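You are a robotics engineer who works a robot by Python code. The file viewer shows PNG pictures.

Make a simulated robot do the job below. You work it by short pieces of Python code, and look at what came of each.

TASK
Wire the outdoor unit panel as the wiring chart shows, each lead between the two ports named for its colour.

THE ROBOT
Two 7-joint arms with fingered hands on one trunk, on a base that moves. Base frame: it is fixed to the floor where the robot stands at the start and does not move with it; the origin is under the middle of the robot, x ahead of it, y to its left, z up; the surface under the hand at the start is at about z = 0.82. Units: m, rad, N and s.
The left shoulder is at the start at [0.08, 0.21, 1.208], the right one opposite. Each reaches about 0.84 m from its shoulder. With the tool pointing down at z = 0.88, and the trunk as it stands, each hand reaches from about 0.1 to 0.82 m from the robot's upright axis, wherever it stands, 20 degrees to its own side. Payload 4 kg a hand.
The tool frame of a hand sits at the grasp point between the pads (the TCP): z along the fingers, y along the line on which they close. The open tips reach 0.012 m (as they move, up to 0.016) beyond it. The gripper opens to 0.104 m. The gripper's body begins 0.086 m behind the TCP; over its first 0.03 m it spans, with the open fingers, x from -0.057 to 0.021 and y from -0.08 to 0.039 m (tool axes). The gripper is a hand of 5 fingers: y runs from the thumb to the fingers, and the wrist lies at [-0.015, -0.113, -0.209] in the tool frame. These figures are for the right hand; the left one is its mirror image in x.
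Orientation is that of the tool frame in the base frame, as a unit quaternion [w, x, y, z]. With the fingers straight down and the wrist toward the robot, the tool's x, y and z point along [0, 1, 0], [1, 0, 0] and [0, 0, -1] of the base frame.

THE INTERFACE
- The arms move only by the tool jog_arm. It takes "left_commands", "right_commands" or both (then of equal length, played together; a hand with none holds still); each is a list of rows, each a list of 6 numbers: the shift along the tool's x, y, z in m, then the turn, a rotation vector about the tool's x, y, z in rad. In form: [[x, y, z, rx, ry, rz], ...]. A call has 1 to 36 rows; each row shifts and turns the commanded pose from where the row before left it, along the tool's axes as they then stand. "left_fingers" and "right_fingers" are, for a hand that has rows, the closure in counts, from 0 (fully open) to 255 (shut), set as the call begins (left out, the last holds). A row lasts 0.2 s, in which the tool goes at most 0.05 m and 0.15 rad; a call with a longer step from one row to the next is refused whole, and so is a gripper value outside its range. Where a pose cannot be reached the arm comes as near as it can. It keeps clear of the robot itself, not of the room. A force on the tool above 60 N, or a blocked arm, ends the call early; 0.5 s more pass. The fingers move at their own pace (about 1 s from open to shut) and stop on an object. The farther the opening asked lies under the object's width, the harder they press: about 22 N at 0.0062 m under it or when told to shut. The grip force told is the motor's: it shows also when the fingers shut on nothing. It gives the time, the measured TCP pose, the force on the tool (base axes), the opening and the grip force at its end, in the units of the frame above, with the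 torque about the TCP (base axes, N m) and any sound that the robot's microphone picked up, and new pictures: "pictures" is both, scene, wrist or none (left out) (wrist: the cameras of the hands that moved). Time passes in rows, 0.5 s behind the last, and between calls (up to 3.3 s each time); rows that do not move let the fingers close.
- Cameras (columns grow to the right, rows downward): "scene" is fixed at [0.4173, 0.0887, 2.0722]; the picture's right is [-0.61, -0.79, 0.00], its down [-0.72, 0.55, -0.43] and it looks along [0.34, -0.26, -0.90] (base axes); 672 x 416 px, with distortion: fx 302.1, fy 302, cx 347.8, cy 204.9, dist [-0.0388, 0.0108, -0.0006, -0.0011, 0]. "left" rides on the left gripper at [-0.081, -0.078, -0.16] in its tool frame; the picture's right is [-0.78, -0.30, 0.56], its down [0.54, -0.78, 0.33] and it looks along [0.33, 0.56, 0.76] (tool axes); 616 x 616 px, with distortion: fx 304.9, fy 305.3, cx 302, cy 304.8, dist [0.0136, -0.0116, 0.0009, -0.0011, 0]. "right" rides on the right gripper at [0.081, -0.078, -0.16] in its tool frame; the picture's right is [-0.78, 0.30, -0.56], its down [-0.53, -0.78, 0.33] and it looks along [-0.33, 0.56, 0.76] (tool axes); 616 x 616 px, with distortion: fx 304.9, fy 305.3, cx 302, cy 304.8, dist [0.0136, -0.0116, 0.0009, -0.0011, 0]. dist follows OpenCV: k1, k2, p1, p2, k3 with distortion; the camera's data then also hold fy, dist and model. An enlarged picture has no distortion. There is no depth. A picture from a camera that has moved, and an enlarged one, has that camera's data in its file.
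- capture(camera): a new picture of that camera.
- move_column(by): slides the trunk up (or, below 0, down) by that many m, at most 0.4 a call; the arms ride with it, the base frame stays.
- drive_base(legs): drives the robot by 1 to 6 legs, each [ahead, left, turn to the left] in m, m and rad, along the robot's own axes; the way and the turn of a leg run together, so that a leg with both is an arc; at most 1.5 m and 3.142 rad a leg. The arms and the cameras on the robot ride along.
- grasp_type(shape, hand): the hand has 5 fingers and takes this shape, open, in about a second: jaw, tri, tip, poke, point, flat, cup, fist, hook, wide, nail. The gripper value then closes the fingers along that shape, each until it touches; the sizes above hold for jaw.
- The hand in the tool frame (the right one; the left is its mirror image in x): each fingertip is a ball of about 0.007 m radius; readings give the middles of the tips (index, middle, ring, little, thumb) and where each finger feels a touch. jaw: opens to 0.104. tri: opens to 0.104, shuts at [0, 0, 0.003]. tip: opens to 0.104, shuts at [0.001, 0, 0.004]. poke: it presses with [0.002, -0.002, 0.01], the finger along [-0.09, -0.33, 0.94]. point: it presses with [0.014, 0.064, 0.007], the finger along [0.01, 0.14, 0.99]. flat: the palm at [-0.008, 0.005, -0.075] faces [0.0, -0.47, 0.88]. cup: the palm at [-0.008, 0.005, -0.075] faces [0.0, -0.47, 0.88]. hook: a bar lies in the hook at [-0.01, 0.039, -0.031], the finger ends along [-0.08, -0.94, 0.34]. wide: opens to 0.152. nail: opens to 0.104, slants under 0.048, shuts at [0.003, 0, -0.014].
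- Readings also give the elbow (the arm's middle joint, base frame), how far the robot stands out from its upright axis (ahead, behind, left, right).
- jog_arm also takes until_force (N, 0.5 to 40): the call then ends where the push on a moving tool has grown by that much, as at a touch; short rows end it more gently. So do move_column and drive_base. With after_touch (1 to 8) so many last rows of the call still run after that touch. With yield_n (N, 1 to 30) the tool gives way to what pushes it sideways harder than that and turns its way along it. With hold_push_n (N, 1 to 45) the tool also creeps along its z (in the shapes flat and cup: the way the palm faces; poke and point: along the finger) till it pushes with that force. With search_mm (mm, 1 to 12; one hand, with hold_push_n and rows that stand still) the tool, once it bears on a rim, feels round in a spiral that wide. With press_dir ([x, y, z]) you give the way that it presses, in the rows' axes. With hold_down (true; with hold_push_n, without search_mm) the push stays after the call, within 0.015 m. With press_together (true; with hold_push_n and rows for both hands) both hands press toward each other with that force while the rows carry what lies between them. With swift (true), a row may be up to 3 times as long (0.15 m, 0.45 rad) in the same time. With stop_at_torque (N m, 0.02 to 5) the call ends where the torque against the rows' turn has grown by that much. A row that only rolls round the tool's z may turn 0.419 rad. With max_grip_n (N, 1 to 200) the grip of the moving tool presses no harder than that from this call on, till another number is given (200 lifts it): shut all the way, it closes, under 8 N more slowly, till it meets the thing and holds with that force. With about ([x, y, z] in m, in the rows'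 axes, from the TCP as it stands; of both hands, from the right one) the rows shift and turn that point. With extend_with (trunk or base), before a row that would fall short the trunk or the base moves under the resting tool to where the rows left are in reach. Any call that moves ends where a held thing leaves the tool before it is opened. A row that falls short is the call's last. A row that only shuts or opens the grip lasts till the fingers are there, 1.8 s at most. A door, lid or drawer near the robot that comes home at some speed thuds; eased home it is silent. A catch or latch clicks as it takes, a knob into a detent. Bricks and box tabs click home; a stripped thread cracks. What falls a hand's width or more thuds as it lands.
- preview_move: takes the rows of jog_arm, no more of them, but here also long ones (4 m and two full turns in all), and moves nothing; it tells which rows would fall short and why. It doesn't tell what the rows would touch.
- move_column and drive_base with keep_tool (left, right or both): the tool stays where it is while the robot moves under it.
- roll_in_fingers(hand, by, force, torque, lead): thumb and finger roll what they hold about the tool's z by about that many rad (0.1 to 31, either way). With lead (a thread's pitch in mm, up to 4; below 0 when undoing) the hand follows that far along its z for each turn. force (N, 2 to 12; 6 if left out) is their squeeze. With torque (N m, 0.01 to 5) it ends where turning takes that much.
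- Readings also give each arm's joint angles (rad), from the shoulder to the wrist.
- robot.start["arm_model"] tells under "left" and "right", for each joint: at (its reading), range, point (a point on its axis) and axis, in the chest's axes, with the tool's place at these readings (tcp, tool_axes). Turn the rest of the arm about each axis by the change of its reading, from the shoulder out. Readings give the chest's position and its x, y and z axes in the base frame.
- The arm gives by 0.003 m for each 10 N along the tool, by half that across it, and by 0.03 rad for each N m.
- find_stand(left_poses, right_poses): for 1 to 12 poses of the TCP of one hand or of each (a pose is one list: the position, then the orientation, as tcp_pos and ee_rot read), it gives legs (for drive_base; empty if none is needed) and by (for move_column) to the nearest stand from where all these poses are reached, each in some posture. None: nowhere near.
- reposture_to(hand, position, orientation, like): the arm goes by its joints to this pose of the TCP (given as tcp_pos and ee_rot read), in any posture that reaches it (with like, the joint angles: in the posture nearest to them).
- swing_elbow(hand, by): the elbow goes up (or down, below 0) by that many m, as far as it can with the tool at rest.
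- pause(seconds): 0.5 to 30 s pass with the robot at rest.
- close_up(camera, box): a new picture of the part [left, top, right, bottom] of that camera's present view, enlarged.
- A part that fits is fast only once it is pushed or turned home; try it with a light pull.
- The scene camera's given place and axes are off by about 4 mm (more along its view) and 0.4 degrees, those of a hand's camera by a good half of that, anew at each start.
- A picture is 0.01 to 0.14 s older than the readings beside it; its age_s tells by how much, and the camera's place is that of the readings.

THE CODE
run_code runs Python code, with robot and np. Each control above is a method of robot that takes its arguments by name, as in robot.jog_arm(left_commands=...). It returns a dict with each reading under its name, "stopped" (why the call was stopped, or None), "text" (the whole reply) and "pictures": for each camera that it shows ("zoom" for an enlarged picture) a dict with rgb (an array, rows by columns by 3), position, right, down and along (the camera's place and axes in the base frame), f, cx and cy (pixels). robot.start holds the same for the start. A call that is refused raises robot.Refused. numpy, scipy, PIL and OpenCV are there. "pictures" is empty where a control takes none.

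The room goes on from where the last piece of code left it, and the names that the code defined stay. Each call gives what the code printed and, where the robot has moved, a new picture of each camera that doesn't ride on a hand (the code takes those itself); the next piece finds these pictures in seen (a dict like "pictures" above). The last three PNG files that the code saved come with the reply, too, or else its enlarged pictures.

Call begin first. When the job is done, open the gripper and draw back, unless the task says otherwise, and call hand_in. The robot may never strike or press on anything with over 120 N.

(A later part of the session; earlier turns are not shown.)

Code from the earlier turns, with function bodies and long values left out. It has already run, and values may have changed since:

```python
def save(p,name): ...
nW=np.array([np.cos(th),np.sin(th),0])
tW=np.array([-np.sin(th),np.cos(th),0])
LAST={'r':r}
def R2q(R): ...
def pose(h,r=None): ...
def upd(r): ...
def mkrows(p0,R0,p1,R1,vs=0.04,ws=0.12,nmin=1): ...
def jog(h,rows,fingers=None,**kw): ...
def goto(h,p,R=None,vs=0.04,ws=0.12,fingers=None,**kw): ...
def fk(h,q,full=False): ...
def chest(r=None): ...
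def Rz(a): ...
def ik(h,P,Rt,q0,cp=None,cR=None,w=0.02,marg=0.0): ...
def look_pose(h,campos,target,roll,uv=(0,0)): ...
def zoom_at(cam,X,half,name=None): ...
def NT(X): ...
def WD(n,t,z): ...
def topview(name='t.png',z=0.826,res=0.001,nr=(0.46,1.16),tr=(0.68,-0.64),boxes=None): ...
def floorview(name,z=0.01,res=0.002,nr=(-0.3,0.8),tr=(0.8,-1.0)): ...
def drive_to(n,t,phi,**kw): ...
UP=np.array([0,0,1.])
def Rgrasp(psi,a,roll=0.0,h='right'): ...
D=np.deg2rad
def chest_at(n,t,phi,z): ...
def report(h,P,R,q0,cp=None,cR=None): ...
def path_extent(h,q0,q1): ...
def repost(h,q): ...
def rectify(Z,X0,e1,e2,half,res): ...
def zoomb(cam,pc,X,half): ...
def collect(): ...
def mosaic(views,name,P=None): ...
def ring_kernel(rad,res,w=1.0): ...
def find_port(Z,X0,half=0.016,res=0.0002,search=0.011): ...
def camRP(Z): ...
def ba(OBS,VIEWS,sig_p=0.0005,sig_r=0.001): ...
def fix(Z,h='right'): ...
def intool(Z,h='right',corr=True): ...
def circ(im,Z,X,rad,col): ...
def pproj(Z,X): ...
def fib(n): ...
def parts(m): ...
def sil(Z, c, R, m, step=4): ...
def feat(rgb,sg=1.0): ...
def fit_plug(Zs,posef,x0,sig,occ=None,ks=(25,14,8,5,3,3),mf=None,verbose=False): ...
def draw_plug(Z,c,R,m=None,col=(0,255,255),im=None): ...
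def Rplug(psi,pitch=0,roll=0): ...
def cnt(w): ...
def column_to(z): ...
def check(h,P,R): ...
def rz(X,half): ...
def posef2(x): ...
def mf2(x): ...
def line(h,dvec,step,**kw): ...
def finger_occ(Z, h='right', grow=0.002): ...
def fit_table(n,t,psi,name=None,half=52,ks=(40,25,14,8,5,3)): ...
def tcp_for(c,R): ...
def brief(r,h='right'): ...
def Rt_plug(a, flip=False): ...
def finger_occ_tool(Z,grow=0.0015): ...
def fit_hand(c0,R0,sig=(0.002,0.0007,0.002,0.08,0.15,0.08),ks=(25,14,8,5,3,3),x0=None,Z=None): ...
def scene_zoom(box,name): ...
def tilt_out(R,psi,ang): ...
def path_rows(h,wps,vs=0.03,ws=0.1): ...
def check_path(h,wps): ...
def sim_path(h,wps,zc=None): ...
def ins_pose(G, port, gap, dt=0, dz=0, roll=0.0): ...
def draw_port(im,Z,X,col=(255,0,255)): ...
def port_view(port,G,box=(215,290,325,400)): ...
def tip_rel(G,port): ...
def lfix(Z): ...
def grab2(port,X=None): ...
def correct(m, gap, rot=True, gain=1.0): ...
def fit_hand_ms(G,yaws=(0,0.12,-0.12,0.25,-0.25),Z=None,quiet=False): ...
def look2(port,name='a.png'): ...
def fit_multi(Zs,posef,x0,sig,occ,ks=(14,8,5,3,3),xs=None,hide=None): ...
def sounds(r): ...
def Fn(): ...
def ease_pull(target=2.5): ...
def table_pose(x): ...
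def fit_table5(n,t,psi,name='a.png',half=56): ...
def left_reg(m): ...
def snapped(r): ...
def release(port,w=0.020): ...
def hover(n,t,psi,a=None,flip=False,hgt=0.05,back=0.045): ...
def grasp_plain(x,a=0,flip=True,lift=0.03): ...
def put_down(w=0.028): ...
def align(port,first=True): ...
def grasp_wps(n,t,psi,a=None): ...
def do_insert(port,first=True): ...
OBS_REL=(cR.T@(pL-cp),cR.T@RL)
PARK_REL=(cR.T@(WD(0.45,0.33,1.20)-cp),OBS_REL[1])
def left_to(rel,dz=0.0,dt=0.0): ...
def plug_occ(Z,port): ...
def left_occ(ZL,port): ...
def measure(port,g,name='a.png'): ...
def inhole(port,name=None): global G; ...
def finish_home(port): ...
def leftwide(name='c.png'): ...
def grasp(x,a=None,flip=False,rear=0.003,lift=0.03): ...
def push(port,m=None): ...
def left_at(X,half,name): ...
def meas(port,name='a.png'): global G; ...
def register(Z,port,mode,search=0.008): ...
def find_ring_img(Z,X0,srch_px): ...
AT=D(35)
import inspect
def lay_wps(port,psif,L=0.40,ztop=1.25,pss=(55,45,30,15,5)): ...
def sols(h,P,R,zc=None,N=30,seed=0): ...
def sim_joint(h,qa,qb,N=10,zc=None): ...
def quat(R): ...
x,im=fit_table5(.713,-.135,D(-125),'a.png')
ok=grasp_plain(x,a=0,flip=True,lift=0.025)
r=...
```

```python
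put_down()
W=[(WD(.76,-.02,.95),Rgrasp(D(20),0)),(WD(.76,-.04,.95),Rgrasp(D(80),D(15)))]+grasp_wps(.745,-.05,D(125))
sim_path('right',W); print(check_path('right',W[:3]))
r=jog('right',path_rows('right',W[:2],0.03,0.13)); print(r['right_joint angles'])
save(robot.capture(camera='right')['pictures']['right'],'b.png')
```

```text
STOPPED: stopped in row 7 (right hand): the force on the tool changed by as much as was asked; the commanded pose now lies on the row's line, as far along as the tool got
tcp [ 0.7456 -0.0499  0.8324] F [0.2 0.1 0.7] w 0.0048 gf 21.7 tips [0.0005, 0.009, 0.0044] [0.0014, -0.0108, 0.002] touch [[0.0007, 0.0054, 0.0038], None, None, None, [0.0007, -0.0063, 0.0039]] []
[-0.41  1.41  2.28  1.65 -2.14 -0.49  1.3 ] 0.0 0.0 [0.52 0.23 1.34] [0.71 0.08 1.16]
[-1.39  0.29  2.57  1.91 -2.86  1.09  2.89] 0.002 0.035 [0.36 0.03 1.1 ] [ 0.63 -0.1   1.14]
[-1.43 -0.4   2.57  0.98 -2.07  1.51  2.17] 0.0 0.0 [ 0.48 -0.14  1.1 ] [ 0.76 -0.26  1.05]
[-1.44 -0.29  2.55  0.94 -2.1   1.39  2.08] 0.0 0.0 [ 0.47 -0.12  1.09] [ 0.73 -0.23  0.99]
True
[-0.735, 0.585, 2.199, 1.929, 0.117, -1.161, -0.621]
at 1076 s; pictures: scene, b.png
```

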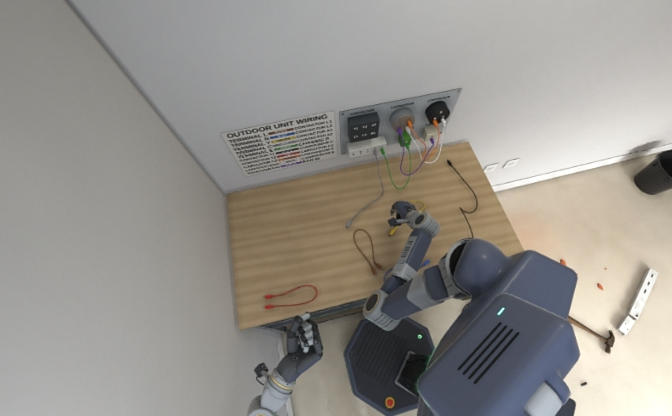

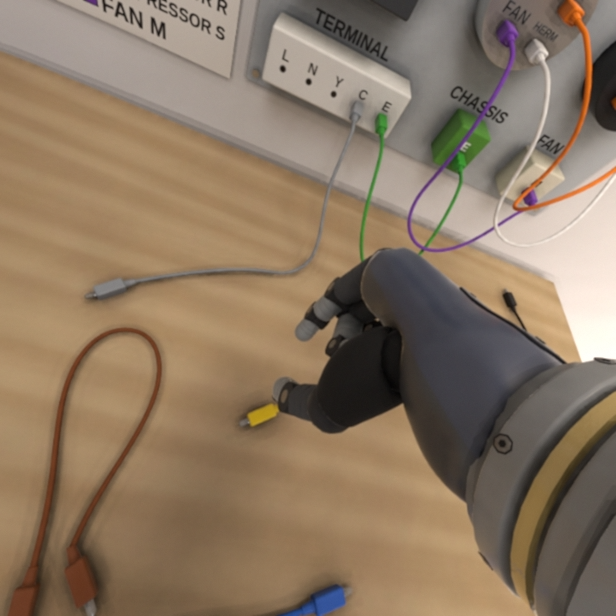

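```python
r=hover(.745,-.05,D(125),back=0.035)
x,im=fit_table5(.745,-.05,D(125),'b.png'); print(x)
save(robot.capture(camera='right')['pictures']['right'],'c.png')
```

```text
q [-1.114, -0.52, 1.927, 1.033, 1.396, -1.316, -0.887] elbow [ 0.46 -0.19  1.12]
flat fit [ 0.7453 -0.0484] 125.7 q 0.84 | free [ 0.7452 -0.0486] [125.2  -1.8   0.6] q 0.86
[ 0.7453 -0.0484  2.1939]
at 1080 s; pictures: scene, b.png, c.png
```

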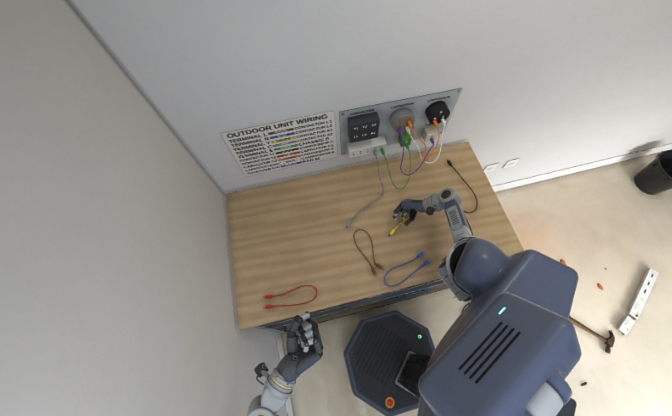

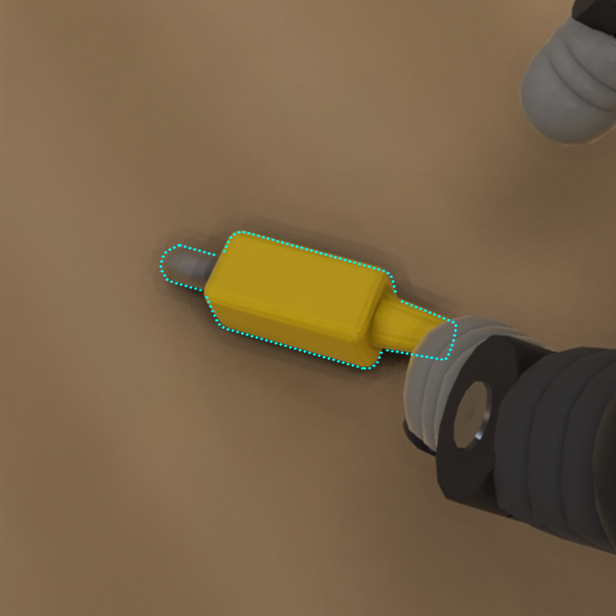

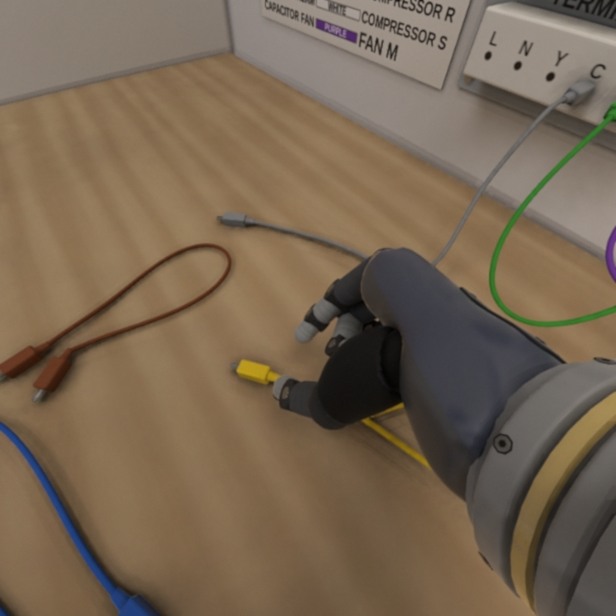

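```python
G=grasp(x); print(G is not None)
print(LAST['r']['right_joint angles'])
if G is not None:
    W=[(WD(.76,-.04,.93),Rgrasp(D(100),AT)),(WD(.78,-.02,.98),Rgrasp(D(75),D(30))),(WD(.80,0.02,1.05),Rgrasp(D(60),D(30)))]
    sim_path('right',W)
```

```text
STOPPED: stopped in row 8 (right hand): the force on the tool changed by as much as was asked; the commanded pose now lies on the row's line, as far along as the tool got
tcp [ 0.7483 -0.0524  0.8321] F [ 1.3 -1.1  1.1] w 0.0242 gf 0.1 tips [0.0003, 0.0203, 0.0044] [0.0, -0.0209, 0.0027] touch [None, None, None, None, [-0.0056, -0.0222, 0.0121]] []
before closing: ahead of pinch 1.6 side -0.0 dpsi 1.4 q 0.66
tcp [ 0.7478 -0.052   0.8623] F [0.6 0.1 0. ] w 0.006 gf 9.5 tips [0.0005, 0.0084, 0.0036] [0.0009, -0.0113, 0.0023] touch [[0.0011, 0.0053, 0.0033], None, None, None, [0.0012, -0.0068, 0.0035]] []
hand: c [1.6 0.1 7.3] roll,pitch(dn),yaw [-0.   6.1  1.2] q 0.86
True
[-1.047, -0.442, 1.857, 1.077, 1.351, -1.285, -0.904]
[-0.81  0.02  2.14  1.56  0.83 -1.4  -0.59] 0.0 0.0 [ 0.41 -0.04  1.08] [ 0.67 -0.19  1.09]
[-0.86  0.42  2.21  1.92  0.35 -1.21 -0.3 ] 0.0 0.0 [0.4  0.08 1.11] [ 0.64 -0.1   1.15]
[-0.8   0.73  1.95  2.1  -0.16 -1.1   0.01] 0.0 0.0 [0.41 0.15 1.16] [ 0.64 -0.03  1.22]
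at 1088 s; pictures: scene, a.png
```

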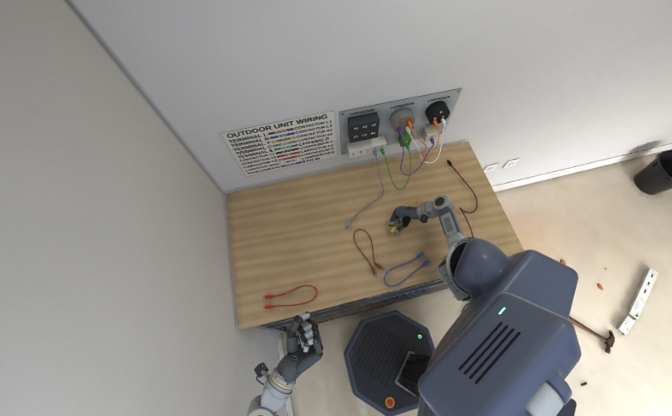

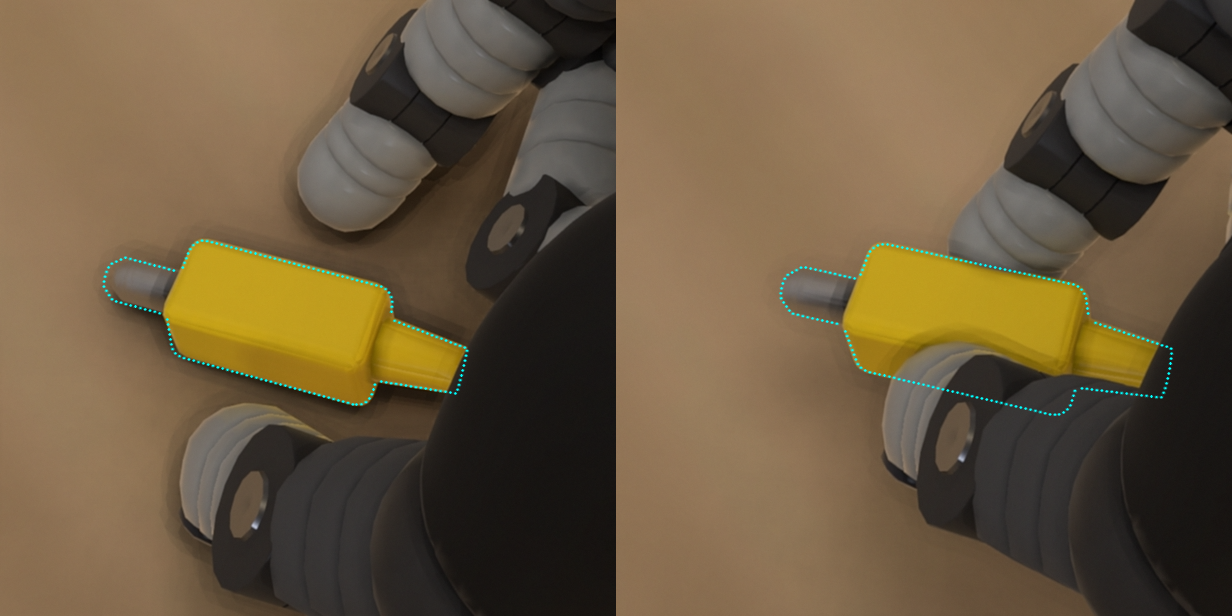

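```python
r=jog('right',[[0]*6]*4,fingers=255); brief(r); print(r['text'][:900])
g,im,qq=fit_hand_ms(G); save(im,'a.png')
```

```text
tcp [ 0.7479 -0.0519  0.8623] F [-0.  -0.2 -0.7] w 0.006 gf 9.6 tips [0.0005, 0.0084, 0.0036] [0.0001, -0.0131, 0.0029] touch [[0.0008, 0.0042, 0.0036], None, None, None, [0.0013, -0.0067, 0.0029]] []
clock: 1088.8
left_tcp_pos: [0.5437, 0.1291, 1.326]
left_ee_rot: [0.055, 0.391, -0.257, 0.882]
left_wrist_force: [1.0, -1.0, -0.6]
left_mean force: [-0.2, 0.11, -0.12]
left_torque: [0.0, 0.01, 0.01]
left_gripper_width: 0.0958
left_gripper_force: 0.1
left_shape: fist
left_fingertips: [[-0.0056, -0.0048, -0.0579], [0.0107, -0.0069, -0.0574], [0.0252, -0.0101, -0.0617], [0.0372, -0.0108, -0.0676], [-0.02, 0.0182, -0.0188]]
left_joint angles: [1.428, 0.661, -1.52, 2.018, -0.787, 1.157, -0.422]
left_elbow: [0.1557, 0.3418, 1.1434]
right_tcp_pos: [0.6669, -0.3424, 0.8623]
right_ee_rot: [-0.234, 0.597, 0.743, 0.189]
right_wrist_force: [-0.1, -0.2, -0.7]
right_mean force: [-0.06, 0.1, 0.19]
right_torque: [0.01, 0.03, 0.01]
right_gripper_width: 0.006
right_gripper_force: 9.6
right_shape: tip
right_fingertips: [[0.0005, 0.0084, 0.0036], [-0.0091, -0.0028, -0.058], [-0.0242, -0.0054, -0.0646], [-0.
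hand: c [1.6 0.  7.2] roll,pitch(dn),yaw [-0.1  6.2  0.9] q 0.88
at 1089 s; pictures: scene, a.png
```

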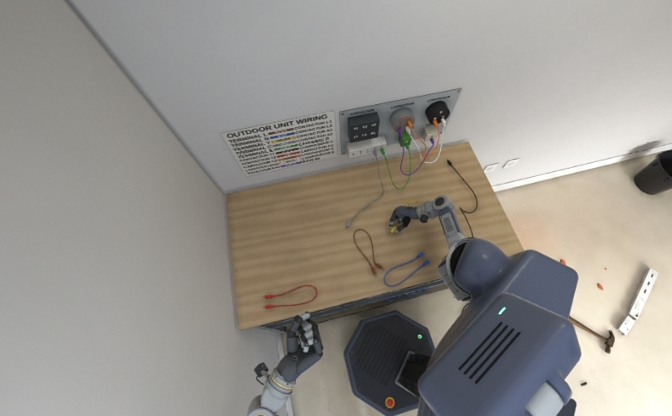

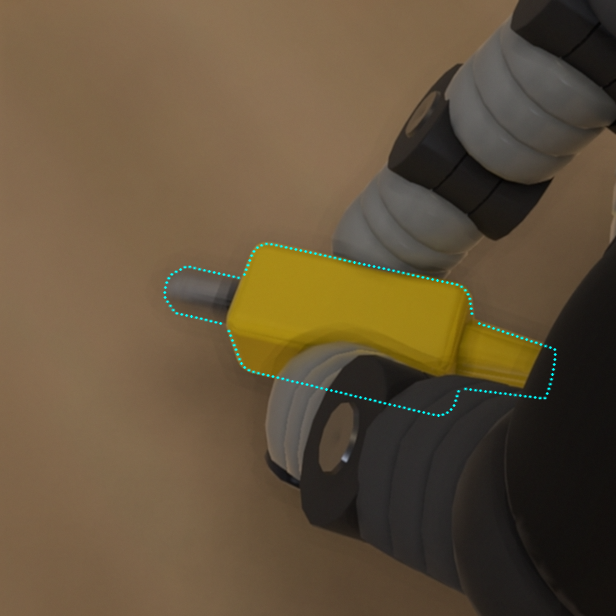

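```python
W=[(WD(.755,-.04,.865),Rgrasp(D(100),AT)),(WD(.77,-.03,.86),Rgrasp(D(75),AT))]
r=jog('right',path_rows('right',W,0.015,0.1)); print(r['right_joint angles'])
put_down(0.026)
r=hover(.77,-.027,D(75),back=0.035)
x,im=fit_table5(.77,-.027,D(75),'b.png'); print(x)
G=grasp(x); print(G is not None, LAST['r']['right_joint angles'])
```

```text
[-0.489, 0.511, 2.314, 1.499, 0.548, -1.133, -0.878]
STOPPED: stopped in row 9 (right hand): the force on the tool changed by as much as was asked; the commanded pose now lies on the row's line, as far along as the tool got
tcp [ 0.7711 -0.0304  0.8317] F [0.1 0.1 1. ] w 0.0068 gf 14.0 tips [0.0005, 0.0084, 0.0036] [0.0013, -0.0122, 0.0029] touch [[0.0015, 0.0054, 0.0037], None, None, None, [0.0006, -0.0074, 0.0029]] []
q [-0.452, 0.452, 2.304, 1.555, 0.564, -1.237, -0.836] elbow [0.46 0.09 1.12]
flat fit [ 0.7725 -0.0271] 81.8 q 0.88 | free [ 0.7722 -0.0272] [80.9 -2.4  0.5] q 0.90
[ 0.7725 -0.0271  1.4274]
STOPPED: stopped in row 8 (right hand): the force on the tool changed by as much as was asked; the commanded pose now lies on the row's line, as far along as the tool got
tcp [ 0.7715 -0.0342  0.8331] F [0.2 0.1 1.7] w 0.0252 gf 0.1 tips [0.0004, 0.0206, 0.0041] [0.0002, -0.0208, 0.0022] touch [None, None, None, None, [-0.0051, -0.0232, 0.0121]] []
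before closing: ahead of pinch 4.5 side 1.0 dpsi 0.8 q 0.79
tcp [ 0.7724 -0.0338  0.862 ] F [ 0.5  0.  -0.2] w 0.0067 gf 10.0 tips [0.0017, 0.0088, 0.0035] [0.0006, -0.0125, 0.0021] touch [[0.001, 0.0048, 0.0042], None, None, None, [0.0009, -0.0069, 0.0029]] []
hand: c [1.6 1.4 9.9] roll,pitch(dn),yaw [1.2 6.3 3. ] q 0.90
True [-0.445, 0.415, 2.192, 1.454, 0.565, -1.204, -0.852]
at 1110 s; pictures: scene, b.png, a.png
```

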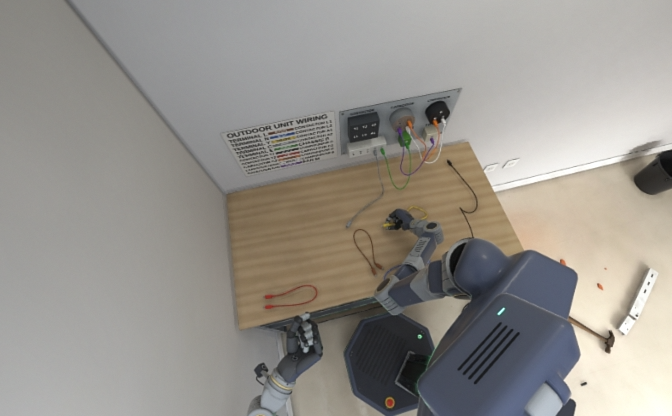

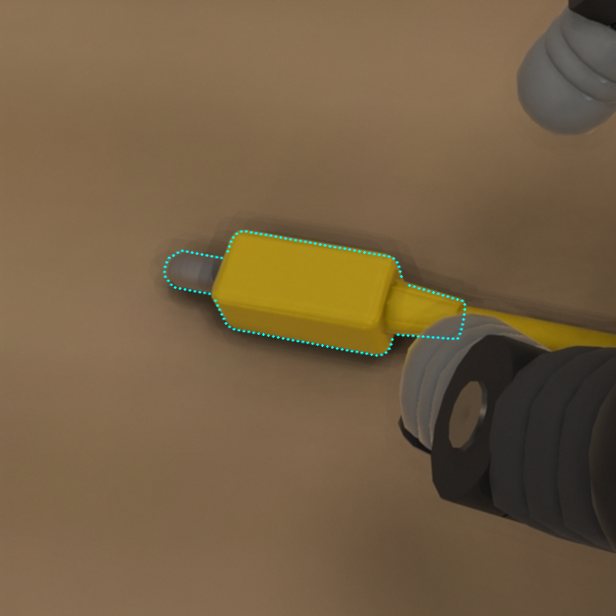

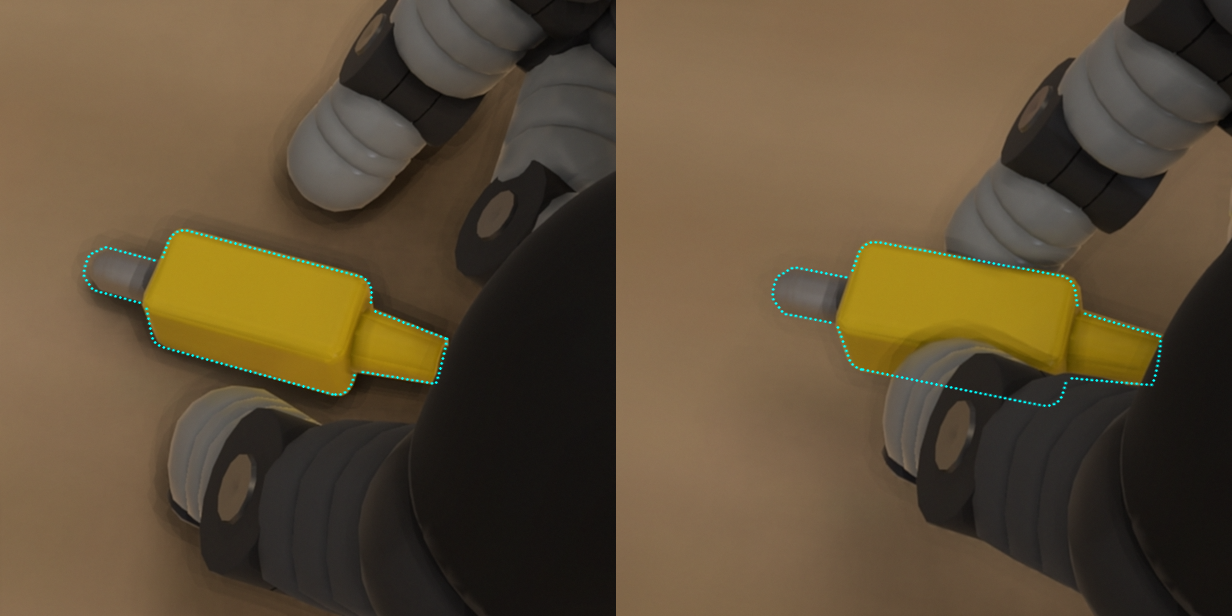

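```python
p,R=pose('right')
r=goto('right',[p[0],p[1],0.838],R,vs=0.01)
r=line('right',[0,0,-0.010],0.001,until_force=3); brief(r)
r=jog('right',[[0]*6]*5,fingers=255); brief(r)
r=line('right',[0,0,-0.001],0.0005); brief(r)
r=upd(robot.pause(seconds=1.0)); brief(r)
r=line('right',[0,0,0.03],0.008); r=upd(robot.pause(seconds=0.6)); brief(r)
g,im,qq=fit_hand_ms(G); save(im,'a.png')
```

```text
STOPPED: stopped in row 9 (right hand): the force on the tool changed by as much as was asked; the commanded pose now lies on the row's line, as far along as the tool got
tcp [ 0.7732 -0.0341  0.8317] F [0.6 1.  1. ] w 0.0053 gf 12.2 tips [0.0006, 0.0092, 0.0036] [0.0019, -0.012, 0.0028] touch [[0.0009, 0.006, 0.0054], None, None, None, [0.0021, -0.0068, 0.0036]] []
tcp [ 0.773  -0.0341  0.8315] F [ 0.1 -0.4  1.7] w 0.0074 gf 10.1 tips [0.0006, 0.0092, 0.0036] [0.0019, -0.012, 0.0028] touch [[0.0006, 0.0044, 0.0044], None, None, None, [0.0013, -0.0067, 0.0036]] []
tcp [ 0.7732 -0.0342  0.8313] F [-0.1  0.7  3. ] w 0.0075 gf 16.9 tips [0.0006, 0.0092, 0.0036] [0.002, -0.0134, 0.0032] touch [[-0.0008, 0.0055, 0.0051], None, None, None, [0.0, -0.008, 0.0046]] []
tcp [ 0.7734 -0.0343  0.8313] F [0.3 0.6 3.5] w 0.0055 gf 21.8 tips [0.0006, 0.0092, 0.0036] [0.0023, -0.0118, 0.0024] touch [[0.0005, 0.0055, 0.0032], None, None, None, [0.0012, -0.0069, 0.0031]] []
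tcp [ 0.7718 -0.0347  0.86  ] F [-0.1 -0.9 -0.9] w 0.0063 gf 9.5 tips [0.0006, 0.0092, 0.0036] [0.0017, -0.0121, 0.0032] touch [[0.0016, 0.0046, 0.0041], None, None, None, [0.0018, -0.0078, 0.0036]] []
hand: c [ 2.6 -0.   8.1] roll,pitch(dn),yaw [ 0.6  5.1 -2.2] q 0.86
at 1118 s; pictures: scene, a.png
```

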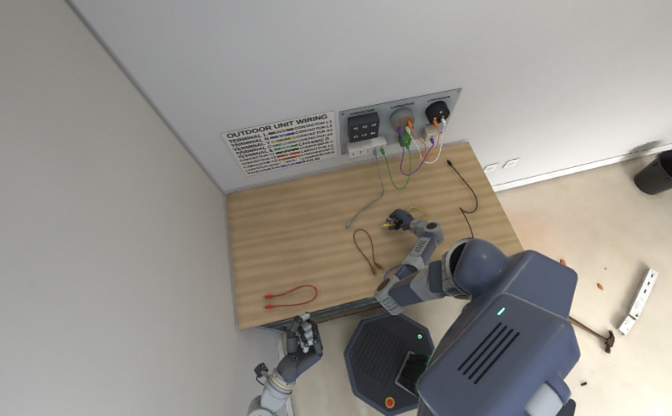

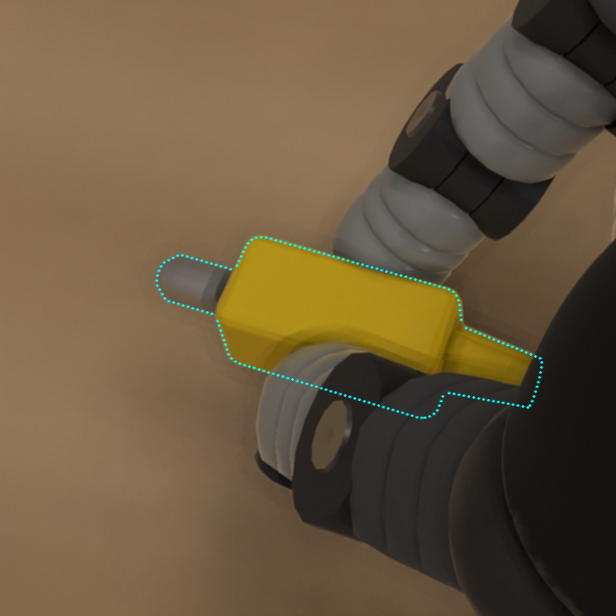

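```python
p,R=pose('right')
r=goto('right',[p[0],p[1],0.838],R,vs=0.01)
r=line('right',[0,0,-0.010],0.001,until_force=2.5); brief(r)
r=jog('right',[[0]*6]*4,fingers=cnt(0.022)); brief(r)
d=R[:,0].copy(); d[2]=0; d/=np.linalg.norm(d)
r=line('right',UP*0.002,0.002); r=line('right',d*0.002,0.002)
r=line('right',[0,0,-0.006],0.0006,until_force=5); brief(r)
Z1=rz(pose('right')[0],56)
r=jog('right',[[0]*6]*8,fingers=255); brief(r)
r=line('right',[0,0,0.03],0.008); r=upd(robot.pause(seconds=1.0)); brief(r)
g,im,qq=fit_hand_ms(G); save(np.hstack([Z1['rgb'],im]),'a.png')
```

```text
STOPPED: stopped in row 9 (right hand): the force on the tool changed by as much as was asked; the commanded pose now lies on the row's line, as far along as the tool got
tcp [ 0.773  -0.035   0.8306] F [0.1 0.8 3. ] w 0.0063 gf 10.0 tips [0.0006, 0.0092, 0.0036] [0.0017, -0.0121, 0.0032] touch [[0.0018, 0.005, 0.0045], None, None, None, [0.0007, -0.0092, 0.0035]] []
tcp [ 0.772  -0.0346  0.8312] F [-1.2  0.6 -0.5] w 0.0213 gf 2.1 tips [0.0015, 0.0156, 0.0026] [0.0001, -0.0127, 0.0026] touch None []
STOPPED: stopped in row 9 (right hand): the force on the tool changed by as much as was asked; the commanded pose now lies on the row's line, as far along as the tool got
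tcp [ 0.7717 -0.0319  0.8321] F [0.  0.2 1.3] w 0.0231 gf 0.0 tips [0.0001, 0.0168, 0.0039] [0.0004, -0.0173, 0.0031] touch [None, None, None, None, [-0.0055, -0.0201, 0.0109]] []
tcp [ 0.7717 -0.0315  0.8317] F [ 0.3  0.5 -0.3] w 0.0094 gf 9.8 tips [0.0008, 0.0091, 0.0039] [0.0012, -0.0133, 0.0019] touch [[0.0012, 0.0033, 0.0022], None, None, None, [0.0015, -0.0079, 0.0026]] []
tcp [ 0.7723 -0.0313  0.8631] F [ 0.5 -0.3  0. ] w 0.0094 gf 9.6 tips [0.0008, 0.0091, 0.0039] [-0.0001, -0.0132, 0.0022] touch [[0.0007, 0.004, 0.0033], None, None, None, [0.0011, -0.0077, 0.0023]] []
hand: c [-1.3  0.1  7.6] roll,pitch(dn),yaw [-1.1  0.1  3.7] q 0.89
at 1131 s; pictures: scene, a.png
```

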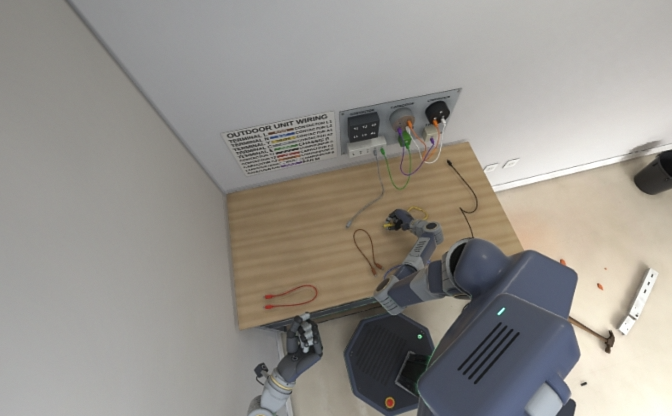

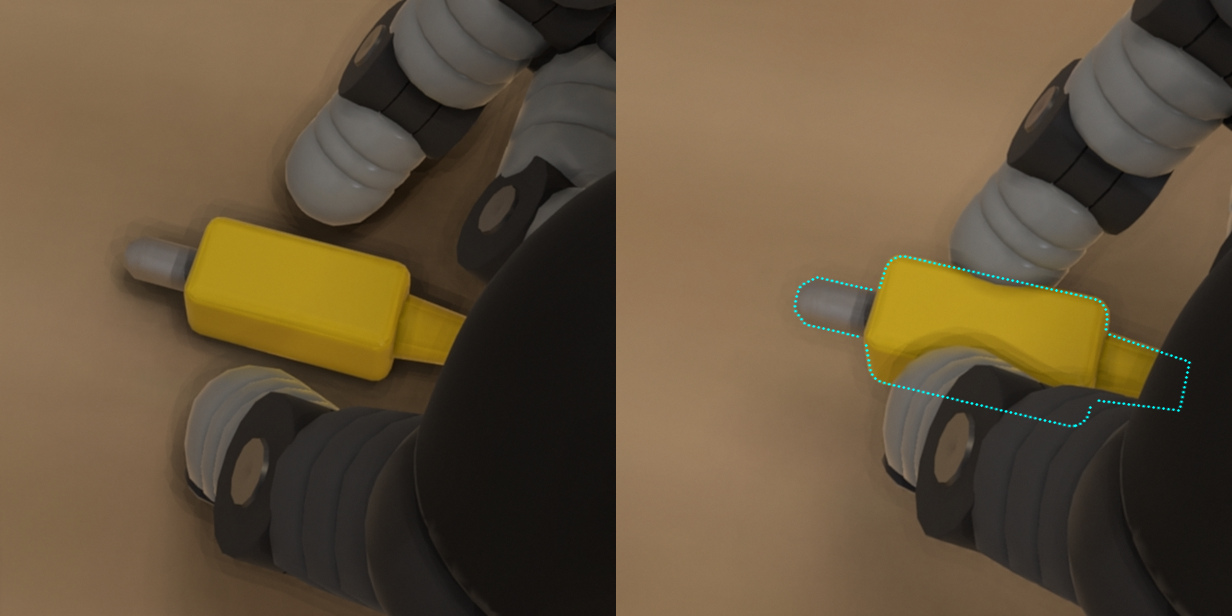

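```python
put_down(0.028)
r=hover(.7725,-.028,D(82),back=0.035)
x,im=fit_table5(.7725,-.028,D(82),'b.png'); print(x)
psi=x[2]; Rg=Rgrasp(psi,AT); d=np.cos(psi)*nW+np.sin(psi)*tW; c=WD(x[0],x[1],0)-d*0.003
goto('right',tcp_for(c+[0,0,0.856],Rg),Rg,vs=0.012); goto('right',tcp_for(c+[0,0,0.834],Rg),Rg,vs=0.005)
r=line('right',[0,0,-0.011],0.001,until_force=2.5); brief(r)
r=line('right',[0,0,0.001],0.001); brief(r)
Z1=rz(pose('right')[0],56)
for i in range(4):
    r=jog('right',[[0]*6]*2,fingers=255); brief(r)
r=line('right',[0,0,0.03],0.008); r=upd(robot.pause(seconds=1.0)); brief(r)
g,im,qq=fit_hand_ms(G); save(np.hstack([Z1['rgb'],im]),'a.png')
```

```text
STOPPED: stopped in row 7 (right hand): the force on the tool changed by as much as was asked; the commanded pose now lies on the row's line, as far along as the tool got
tcp [ 0.7722 -0.0326  0.8312] F [-1.   0.3  0.3] w 0.0093 gf 12.2 tips [0.0008, 0.0091, 0.0039] [0.0005, -0.012, 0.0015] touch [[0.0012, 0.0052, 0.004], None, None, None, [0.0017, -0.0074, 0.004]] []
q [-0.38, 0.335, 2.126, 1.484, 0.599, -1.286, -0.815] elbow [0.46 0.05 1.1 ]
flat fit [ 0.7728 -0.0304] 85.3 q 0.96 | free [ 0.7726 -0.0305] [85.  -0.7 -2.5] q 0.97
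[ 0.7728 -0.0304  1.4887]
STOPPED: stopped in row 9 (right hand): the force on the tool changed by as much as was asked; the commanded pose now lies on the row's line, as far along as the tool got
tcp [ 0.7744 -0.0364  0.8325] F [-0.7  0.8  1.1] w 0.0267 gf 0.1 tips [0.0006, 0.0197, 0.0036] [0.0015, -0.0213, 0.0023] touch [[-0.0052, 0.0203, 0.0115], None, None, None, [-0.0046, -0.0233, 0.0122]] []
tcp [ 0.7734 -0.0361  0.8331] F [-0.3  0.1  0.4] w 0.0254 gf 0.0 tips [0.0006, 0.0197, 0.0036] [0.0006, -0.0208, 0.0036] touch [None, None, None, None, [-0.0055, -0.0217, 0.0117]] []
tcp [ 0.7734 -0.036   0.8332] F [0.3 0.  0.5] w 0.006 gf 21.5 tips [0.0016, 0.01, 0.004] [0.0001, -0.0108, 0.0029] touch [[0.001, 0.006, 0.0046], None, None, None, [-0.0004, -0.0058, 0.0026]] []
tcp [ 0.7734 -0.036   0.8333] F [-0.1  0.7  0.1] w 0.006 gf 21.7 tips [0.0016, 0.01, 0.004] [0.0001, -0.0108, 0.0029] touch [[0.0006, 0.0053, 0.0039], None, None, None, [0.0007, -0.0063, 0.0031]] []
tcp [ 0.7734 -0.036   0.8332] F [-0.7 -0.5  0.6] w 0.006 gf 21.7 tips [0.0016, 0.01, 0.004] [0.0001, -0.0108, 0.0029] touch [[0.0009, 0.0056, 0.0047], None, None, None, [0.0002, -0.0062, 0.0024]] []
tcp [ 0.7734 -0.036   0.8332] F [-0.5  0.9  0. ] w 0.006 gf 22.0 tips [0.0016, 0.01, 0.004] [0.0001, -0.0108, 0.0029] touch [[0.0009, 0.006, 0.0047], None, None, None, [0.0005, -0.0066, 0.0028]] []
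tcp [ 0.773  -0.0342  0.8638] F [ 0.5  1.  -0.3] w 0.006 gf 22.1 tips [0.0016, 0.01, 0.004] [0.0001, -0.0108, 0.0029] touch [[0.0007, 0.0057, 0.0038], None, None, None, [0.0006, -0.0055, 0.0043]] []
hand: c [ 0.8  1.5 10. ] roll,pitch(dn),yaw [-0.3  0.3  2.3] q 0.87
at 1150 s; pictures: scene, b.png, a.png
```

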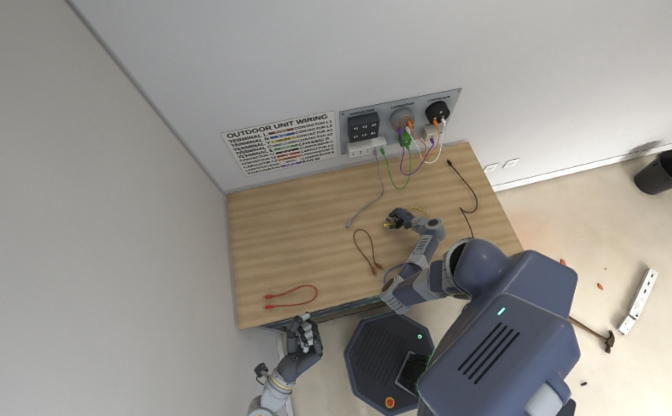

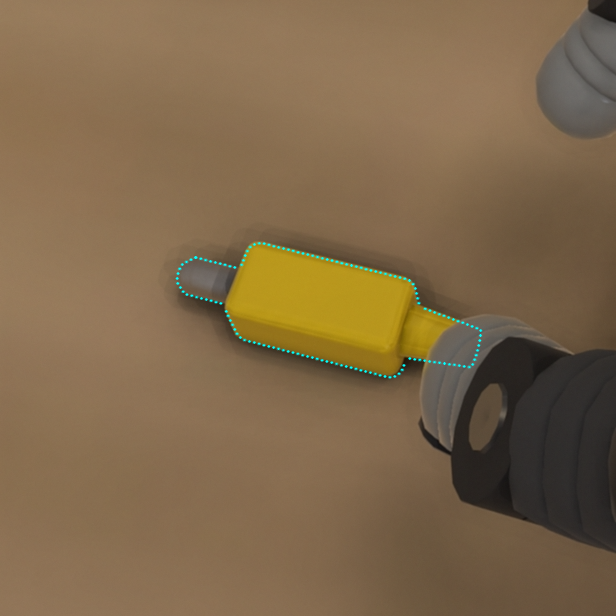

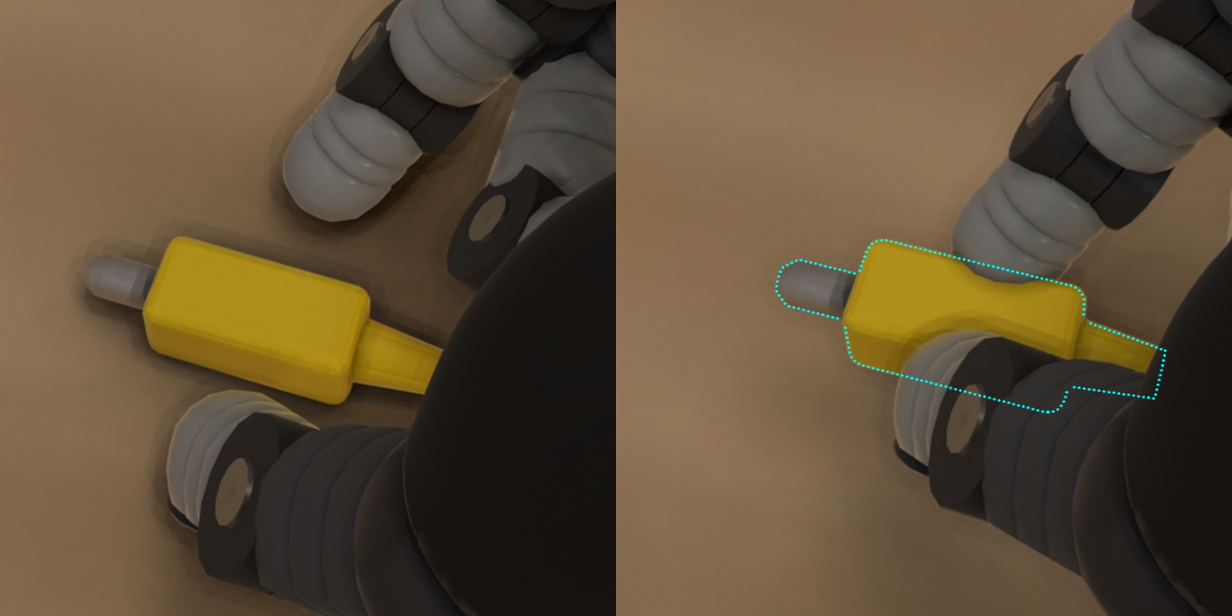

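```python
G=g
src=inspect.getsource(grasp).replace("    r=jog('right',[[0]*6]*6,fingers=255)\n","    r=line('right',[0,0,BACKOFF],0.001)\n    r=jog('right',[[0]*6]*6,fingers=255)\n")
GRASP_SRC=src; BACKOFF=0.0007; exec(src)
W=[(WD(.78,-.05,.95),Rgrasp(D(75),AT)),(WD(.80,-.06,1.05),Rgrasp(D(60),AT)),(WD(.82,-.03,1.15),Rgrasp(D(55),AT)),(WD(.83,0.02,1.25),Rgrasp(D(55),AT))]
sim_path('right',W); print(check_path('right',W))
sim_path('right',W,1.45)
```

```text
[-0.44  0.51  2.16  1.77  0.44 -1.33 -0.63] 0.0 0.0 [0.47 0.1  1.12] [ 0.64 -0.15  1.11]
[-0.38  0.71  1.98  2.07  0.14 -1.35 -0.32] 0.0 0.0 [0.49 0.14 1.16] [ 0.64 -0.12  1.21]
[-0.32  0.94  1.61  2.22 -0.3  -1.44 -0.12] 0.0 0.0 [0.52 0.17 1.2 ] [ 0.65 -0.07  1.31]
[-0.33  1.19  1.19  2.21 -0.76 -1.56  0.03] 0.0 0.0 [0.54 0.2  1.26] [ 0.66 -0.02  1.41]
True
[-0.42  0.46  2.21  1.52  0.53 -1.18 -0.79] 0.0 0.0 [0.47 0.09 1.19] [ 0.64 -0.15  1.11]
[-0.42  0.71  2.17  1.89  0.27 -1.18 -0.51] 0.0 0.0 [0.49 0.14 1.23] [ 0.64 -0.12  1.21]
[-0.41  0.96  1.92  2.11 -0.11 -1.22 -0.3 ] 0.0 0.0 [0.5  0.19 1.28] [ 0.65 -0.07  1.31]
[-0.46  1.2   1.57  2.21 -0.57 -1.28 -0.12] 0.0 0.0 [0.5  0.22 1.34] [ 0.66 -0.02  1.41]
at 1150 s; pictures: scene
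```

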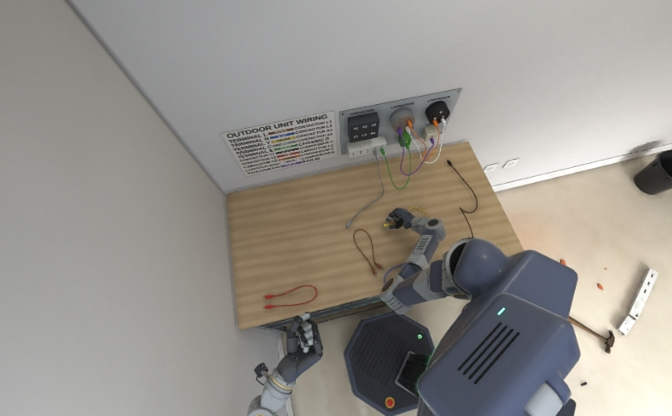

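```python
r=jog('right',path_rows('right',W[:2],0.02,0.1)); 
r=upd(robot.move_column(by=1.44-chest()[0][2],keep_tool='right'))
W2=[(WD(.82,-.06,1.15),Rgrasp(D(55),AT)),(WD(.83,-0.04,1.27),Rgrasp(D(55),AT))]
if check_path('right',W2):
    r=jog('right',path_rows('right',W2,0.02,0.1)); brief(r); print(r['right_joint angles']); r=upd(robot.pause(seconds=1.0))
    save(robot.capture(camera='right')['pictures']['right'],'a.png')
    P=robot.capture(camera='left')['pictures']['left']; save(np.rot90(P['rgb'],2).copy(),'b.png')
```

```text
tcp [ 0.83   -0.0399  1.2705] F [-0.2 -0.1  0.3] w 0.006 gf 22.3 tips [0.0016, 0.01, 0.004] [0.0001, -0.0108, 0.0029] touch [[0.0007, 0.0065, 0.0038], None, None, None, [0.0, -0.006, 0.0035]] []
[-0.101, 0.997, 1.293, 2.225, -0.435, -1.672, -0.07]
at 1159 s; pictures: scene, a.png, b.png
```

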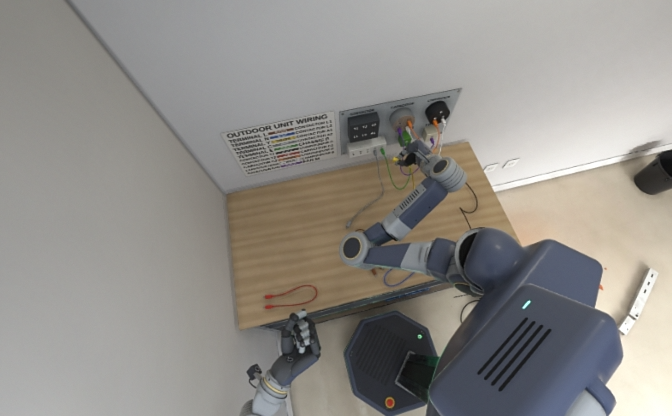

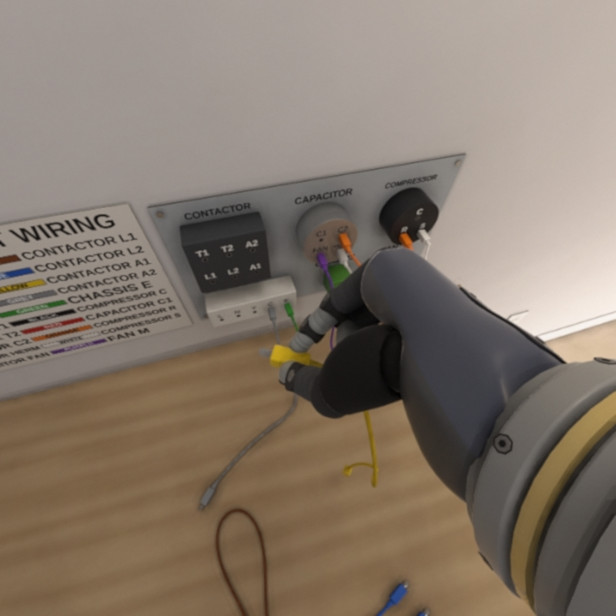

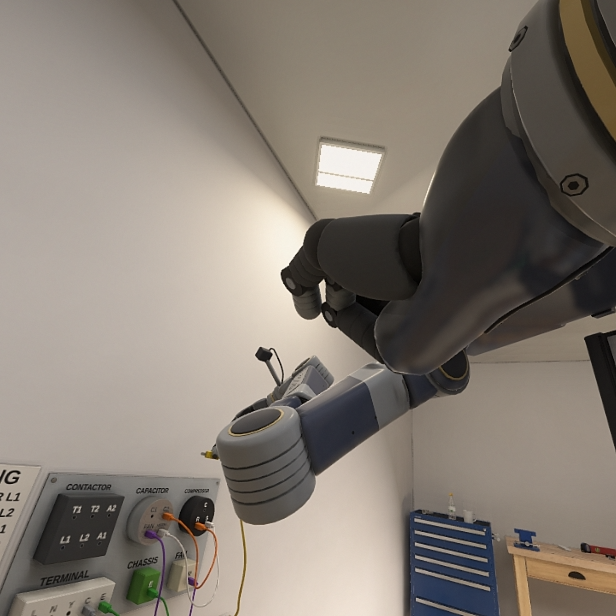

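```python
W=[(WD(.86,0.15,1.27),Rgrasp(D(55),AT))]+lay_wps('tY',D(110),L=0.41,ztop=1.25)
for P,R in W: print(NT(P).round(3))
sim_path('right',W)
if check_path('right',W):
    r=jog('right',path_rows('right',W[:2],0.025,0.1)); r=upd(robot.pause(seconds=2.0))
    save(robot.capture(camera='right')['pictures']['right'],'a.png')
    r=jog('right',path_rows('right',W[2:4],0.015,0.1)); brief(r); print(r['right_joint angles'],NT(r['right_elbow']).round(2))
    save(robot.capture(camera='right')['pictures']['right'],'b.png')
```

```text
[0.86 0.15 1.27]
[0.91  0.354 1.25 ]
[0.92  0.326 1.19 ]
[0.947 0.251 1.12 ]
[0.982 0.157 1.04 ]
[1.012 0.072 0.985]
[ 1.02  -0.031  0.965]
[-0.59  0.94  1.1   1.94 -0.83 -1.33  0.62] 0.0 0.0 [0.46 0.18 1.26] [0.69 0.11 1.43]
[-0.51  1.11  0.88  1.17 -1.16 -1.14  1.29] 0.0 0.0 [0.49 0.2  1.29] [0.74 0.31 1.41]
[-0.49  1.    0.89  1.1  -1.26 -1.11  1.56] 0.0 0.0 [0.49 0.19 1.27] [0.75 0.31 1.35]
[-0.39  0.9   0.91  1.   -1.36 -1.11  1.86] 0.0 0.0 [0.5  0.16 1.24] [0.78 0.28 1.28]
[-0.17  0.84  0.9   0.77 -1.47 -1.07  2.19] 0.0 0.0 [0.54 0.13 1.23] [0.82 0.23 1.2 ]
[ 0.11  0.87  0.83  0.46 -1.58 -1.03  2.45] 0.0 0.0 [0.59 0.1  1.24] [0.87 0.17 1.15]
[ 0.26  0.8   0.86  0.52 -1.58 -0.92  2.39] 0.0 0.0 [0.6  0.06 1.22] [0.89 0.08 1.13]
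tcp [0.9443 0.2501 1.1198] F [ 0.7 -0.7 -0.7] w 0.006 gf 22.3 tips [0.0007, 0.0096, 0.0037] [0.001, -0.0108, 0.0027] touch [[0.002, 0.0063, 0.0038], None, None, None, [0.0007, -0.0055, 0.0026]] []
[-0.45, 0.946, 1.051, 1.033, -1.459, -1.054, 1.833] [0.49 0.18 1.26]
at 1169 s; pictures: scene, a.png, b.png
```

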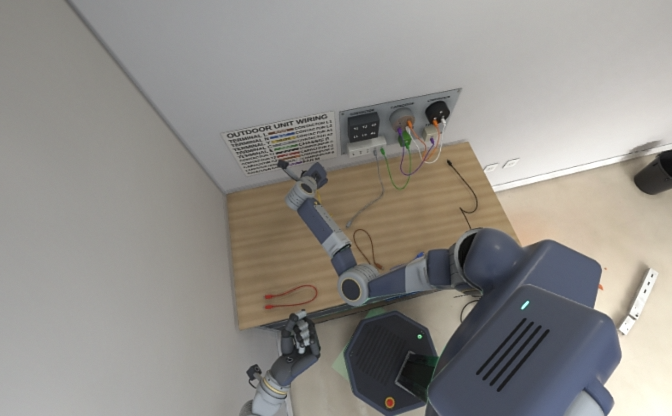

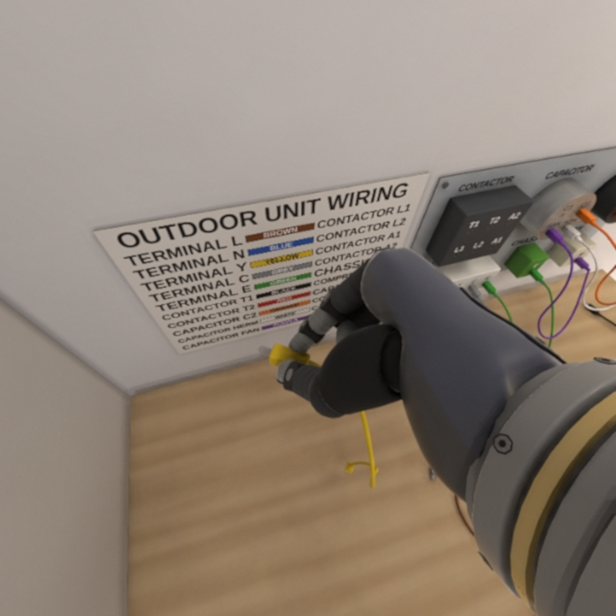

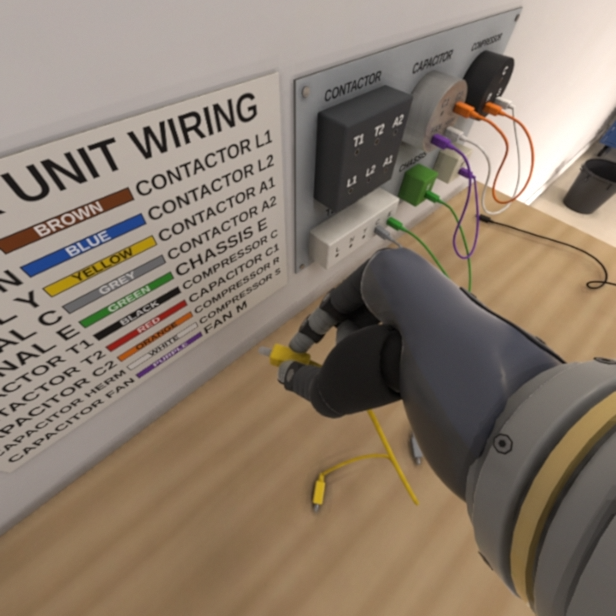

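```python
r=upd(robot.move_column(by=-0.09,keep_tool='right')); print(r['stopped'],r['right_joint angles'])
r=jog('right',path_rows('right',W[4:6],0.015,0.1)); brief(r)
save(robot.capture(camera='right')['pictures']['right'],'a.png')
r=upd(robot.move_column(by=1.25-chest()[0][2],keep_tool='right')); print(r['stopped'],r['right_joint angles'],NT(r['right_elbow']).round(2))
r=jog('right',path_rows('right',W[6:],0.015,0.1)); brief(r); print(r['right_joint angles'])
left_to(OBS_REL,dz=0.0)
P=robot.capture(camera='left')['pictures']['left']; save(np.rot90(P['rgb'],2).copy(),'b.png')
scene_zoom([290,140,420,250],'c.png')
```

```text
None [-0.466, 1.086, 1.012, 1.148, -1.47, -1.173, 1.651]
tcp [1.0122 0.073  0.9828] F [0.1 1.1 0.8] w 0.0056 gf 21.9 tips [-0.0001, 0.0082, 0.0047] [0.0002, -0.0107, 0.0036] touch [[0.001, 0.0059, 0.0038], None, None, None, [0.0009, -0.006, 0.0026]] []
None [-0.138, 1.068, 1.051, 1.035, -1.567, -1.182, 1.864] [0.58 0.16 1.1 ]
tcp [ 1.0208 -0.03    0.9637] F [ 0.3 -0.3  0. ] w 0.0056 gf 22.1 tips [-0.0001, 0.0082, 0.0047] [0.0014, -0.0112, 0.0032] touch [[0.0011, 0.0066, 0.0039], None, None, None, [0.0014, -0.0056, 0.0034]] []
[0.0, 1.018, 1.107, 1.103, -1.513, -1.087, 1.77]
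left at [0.805 0.311 1.123] elbow [0.32 0.41 1.09] [-0.138, 1.025, -0.897, 0.618, -0.52, 1.031, -1.018]
at 1184 s; pictures: scene, a.png, b.png, c.png
```

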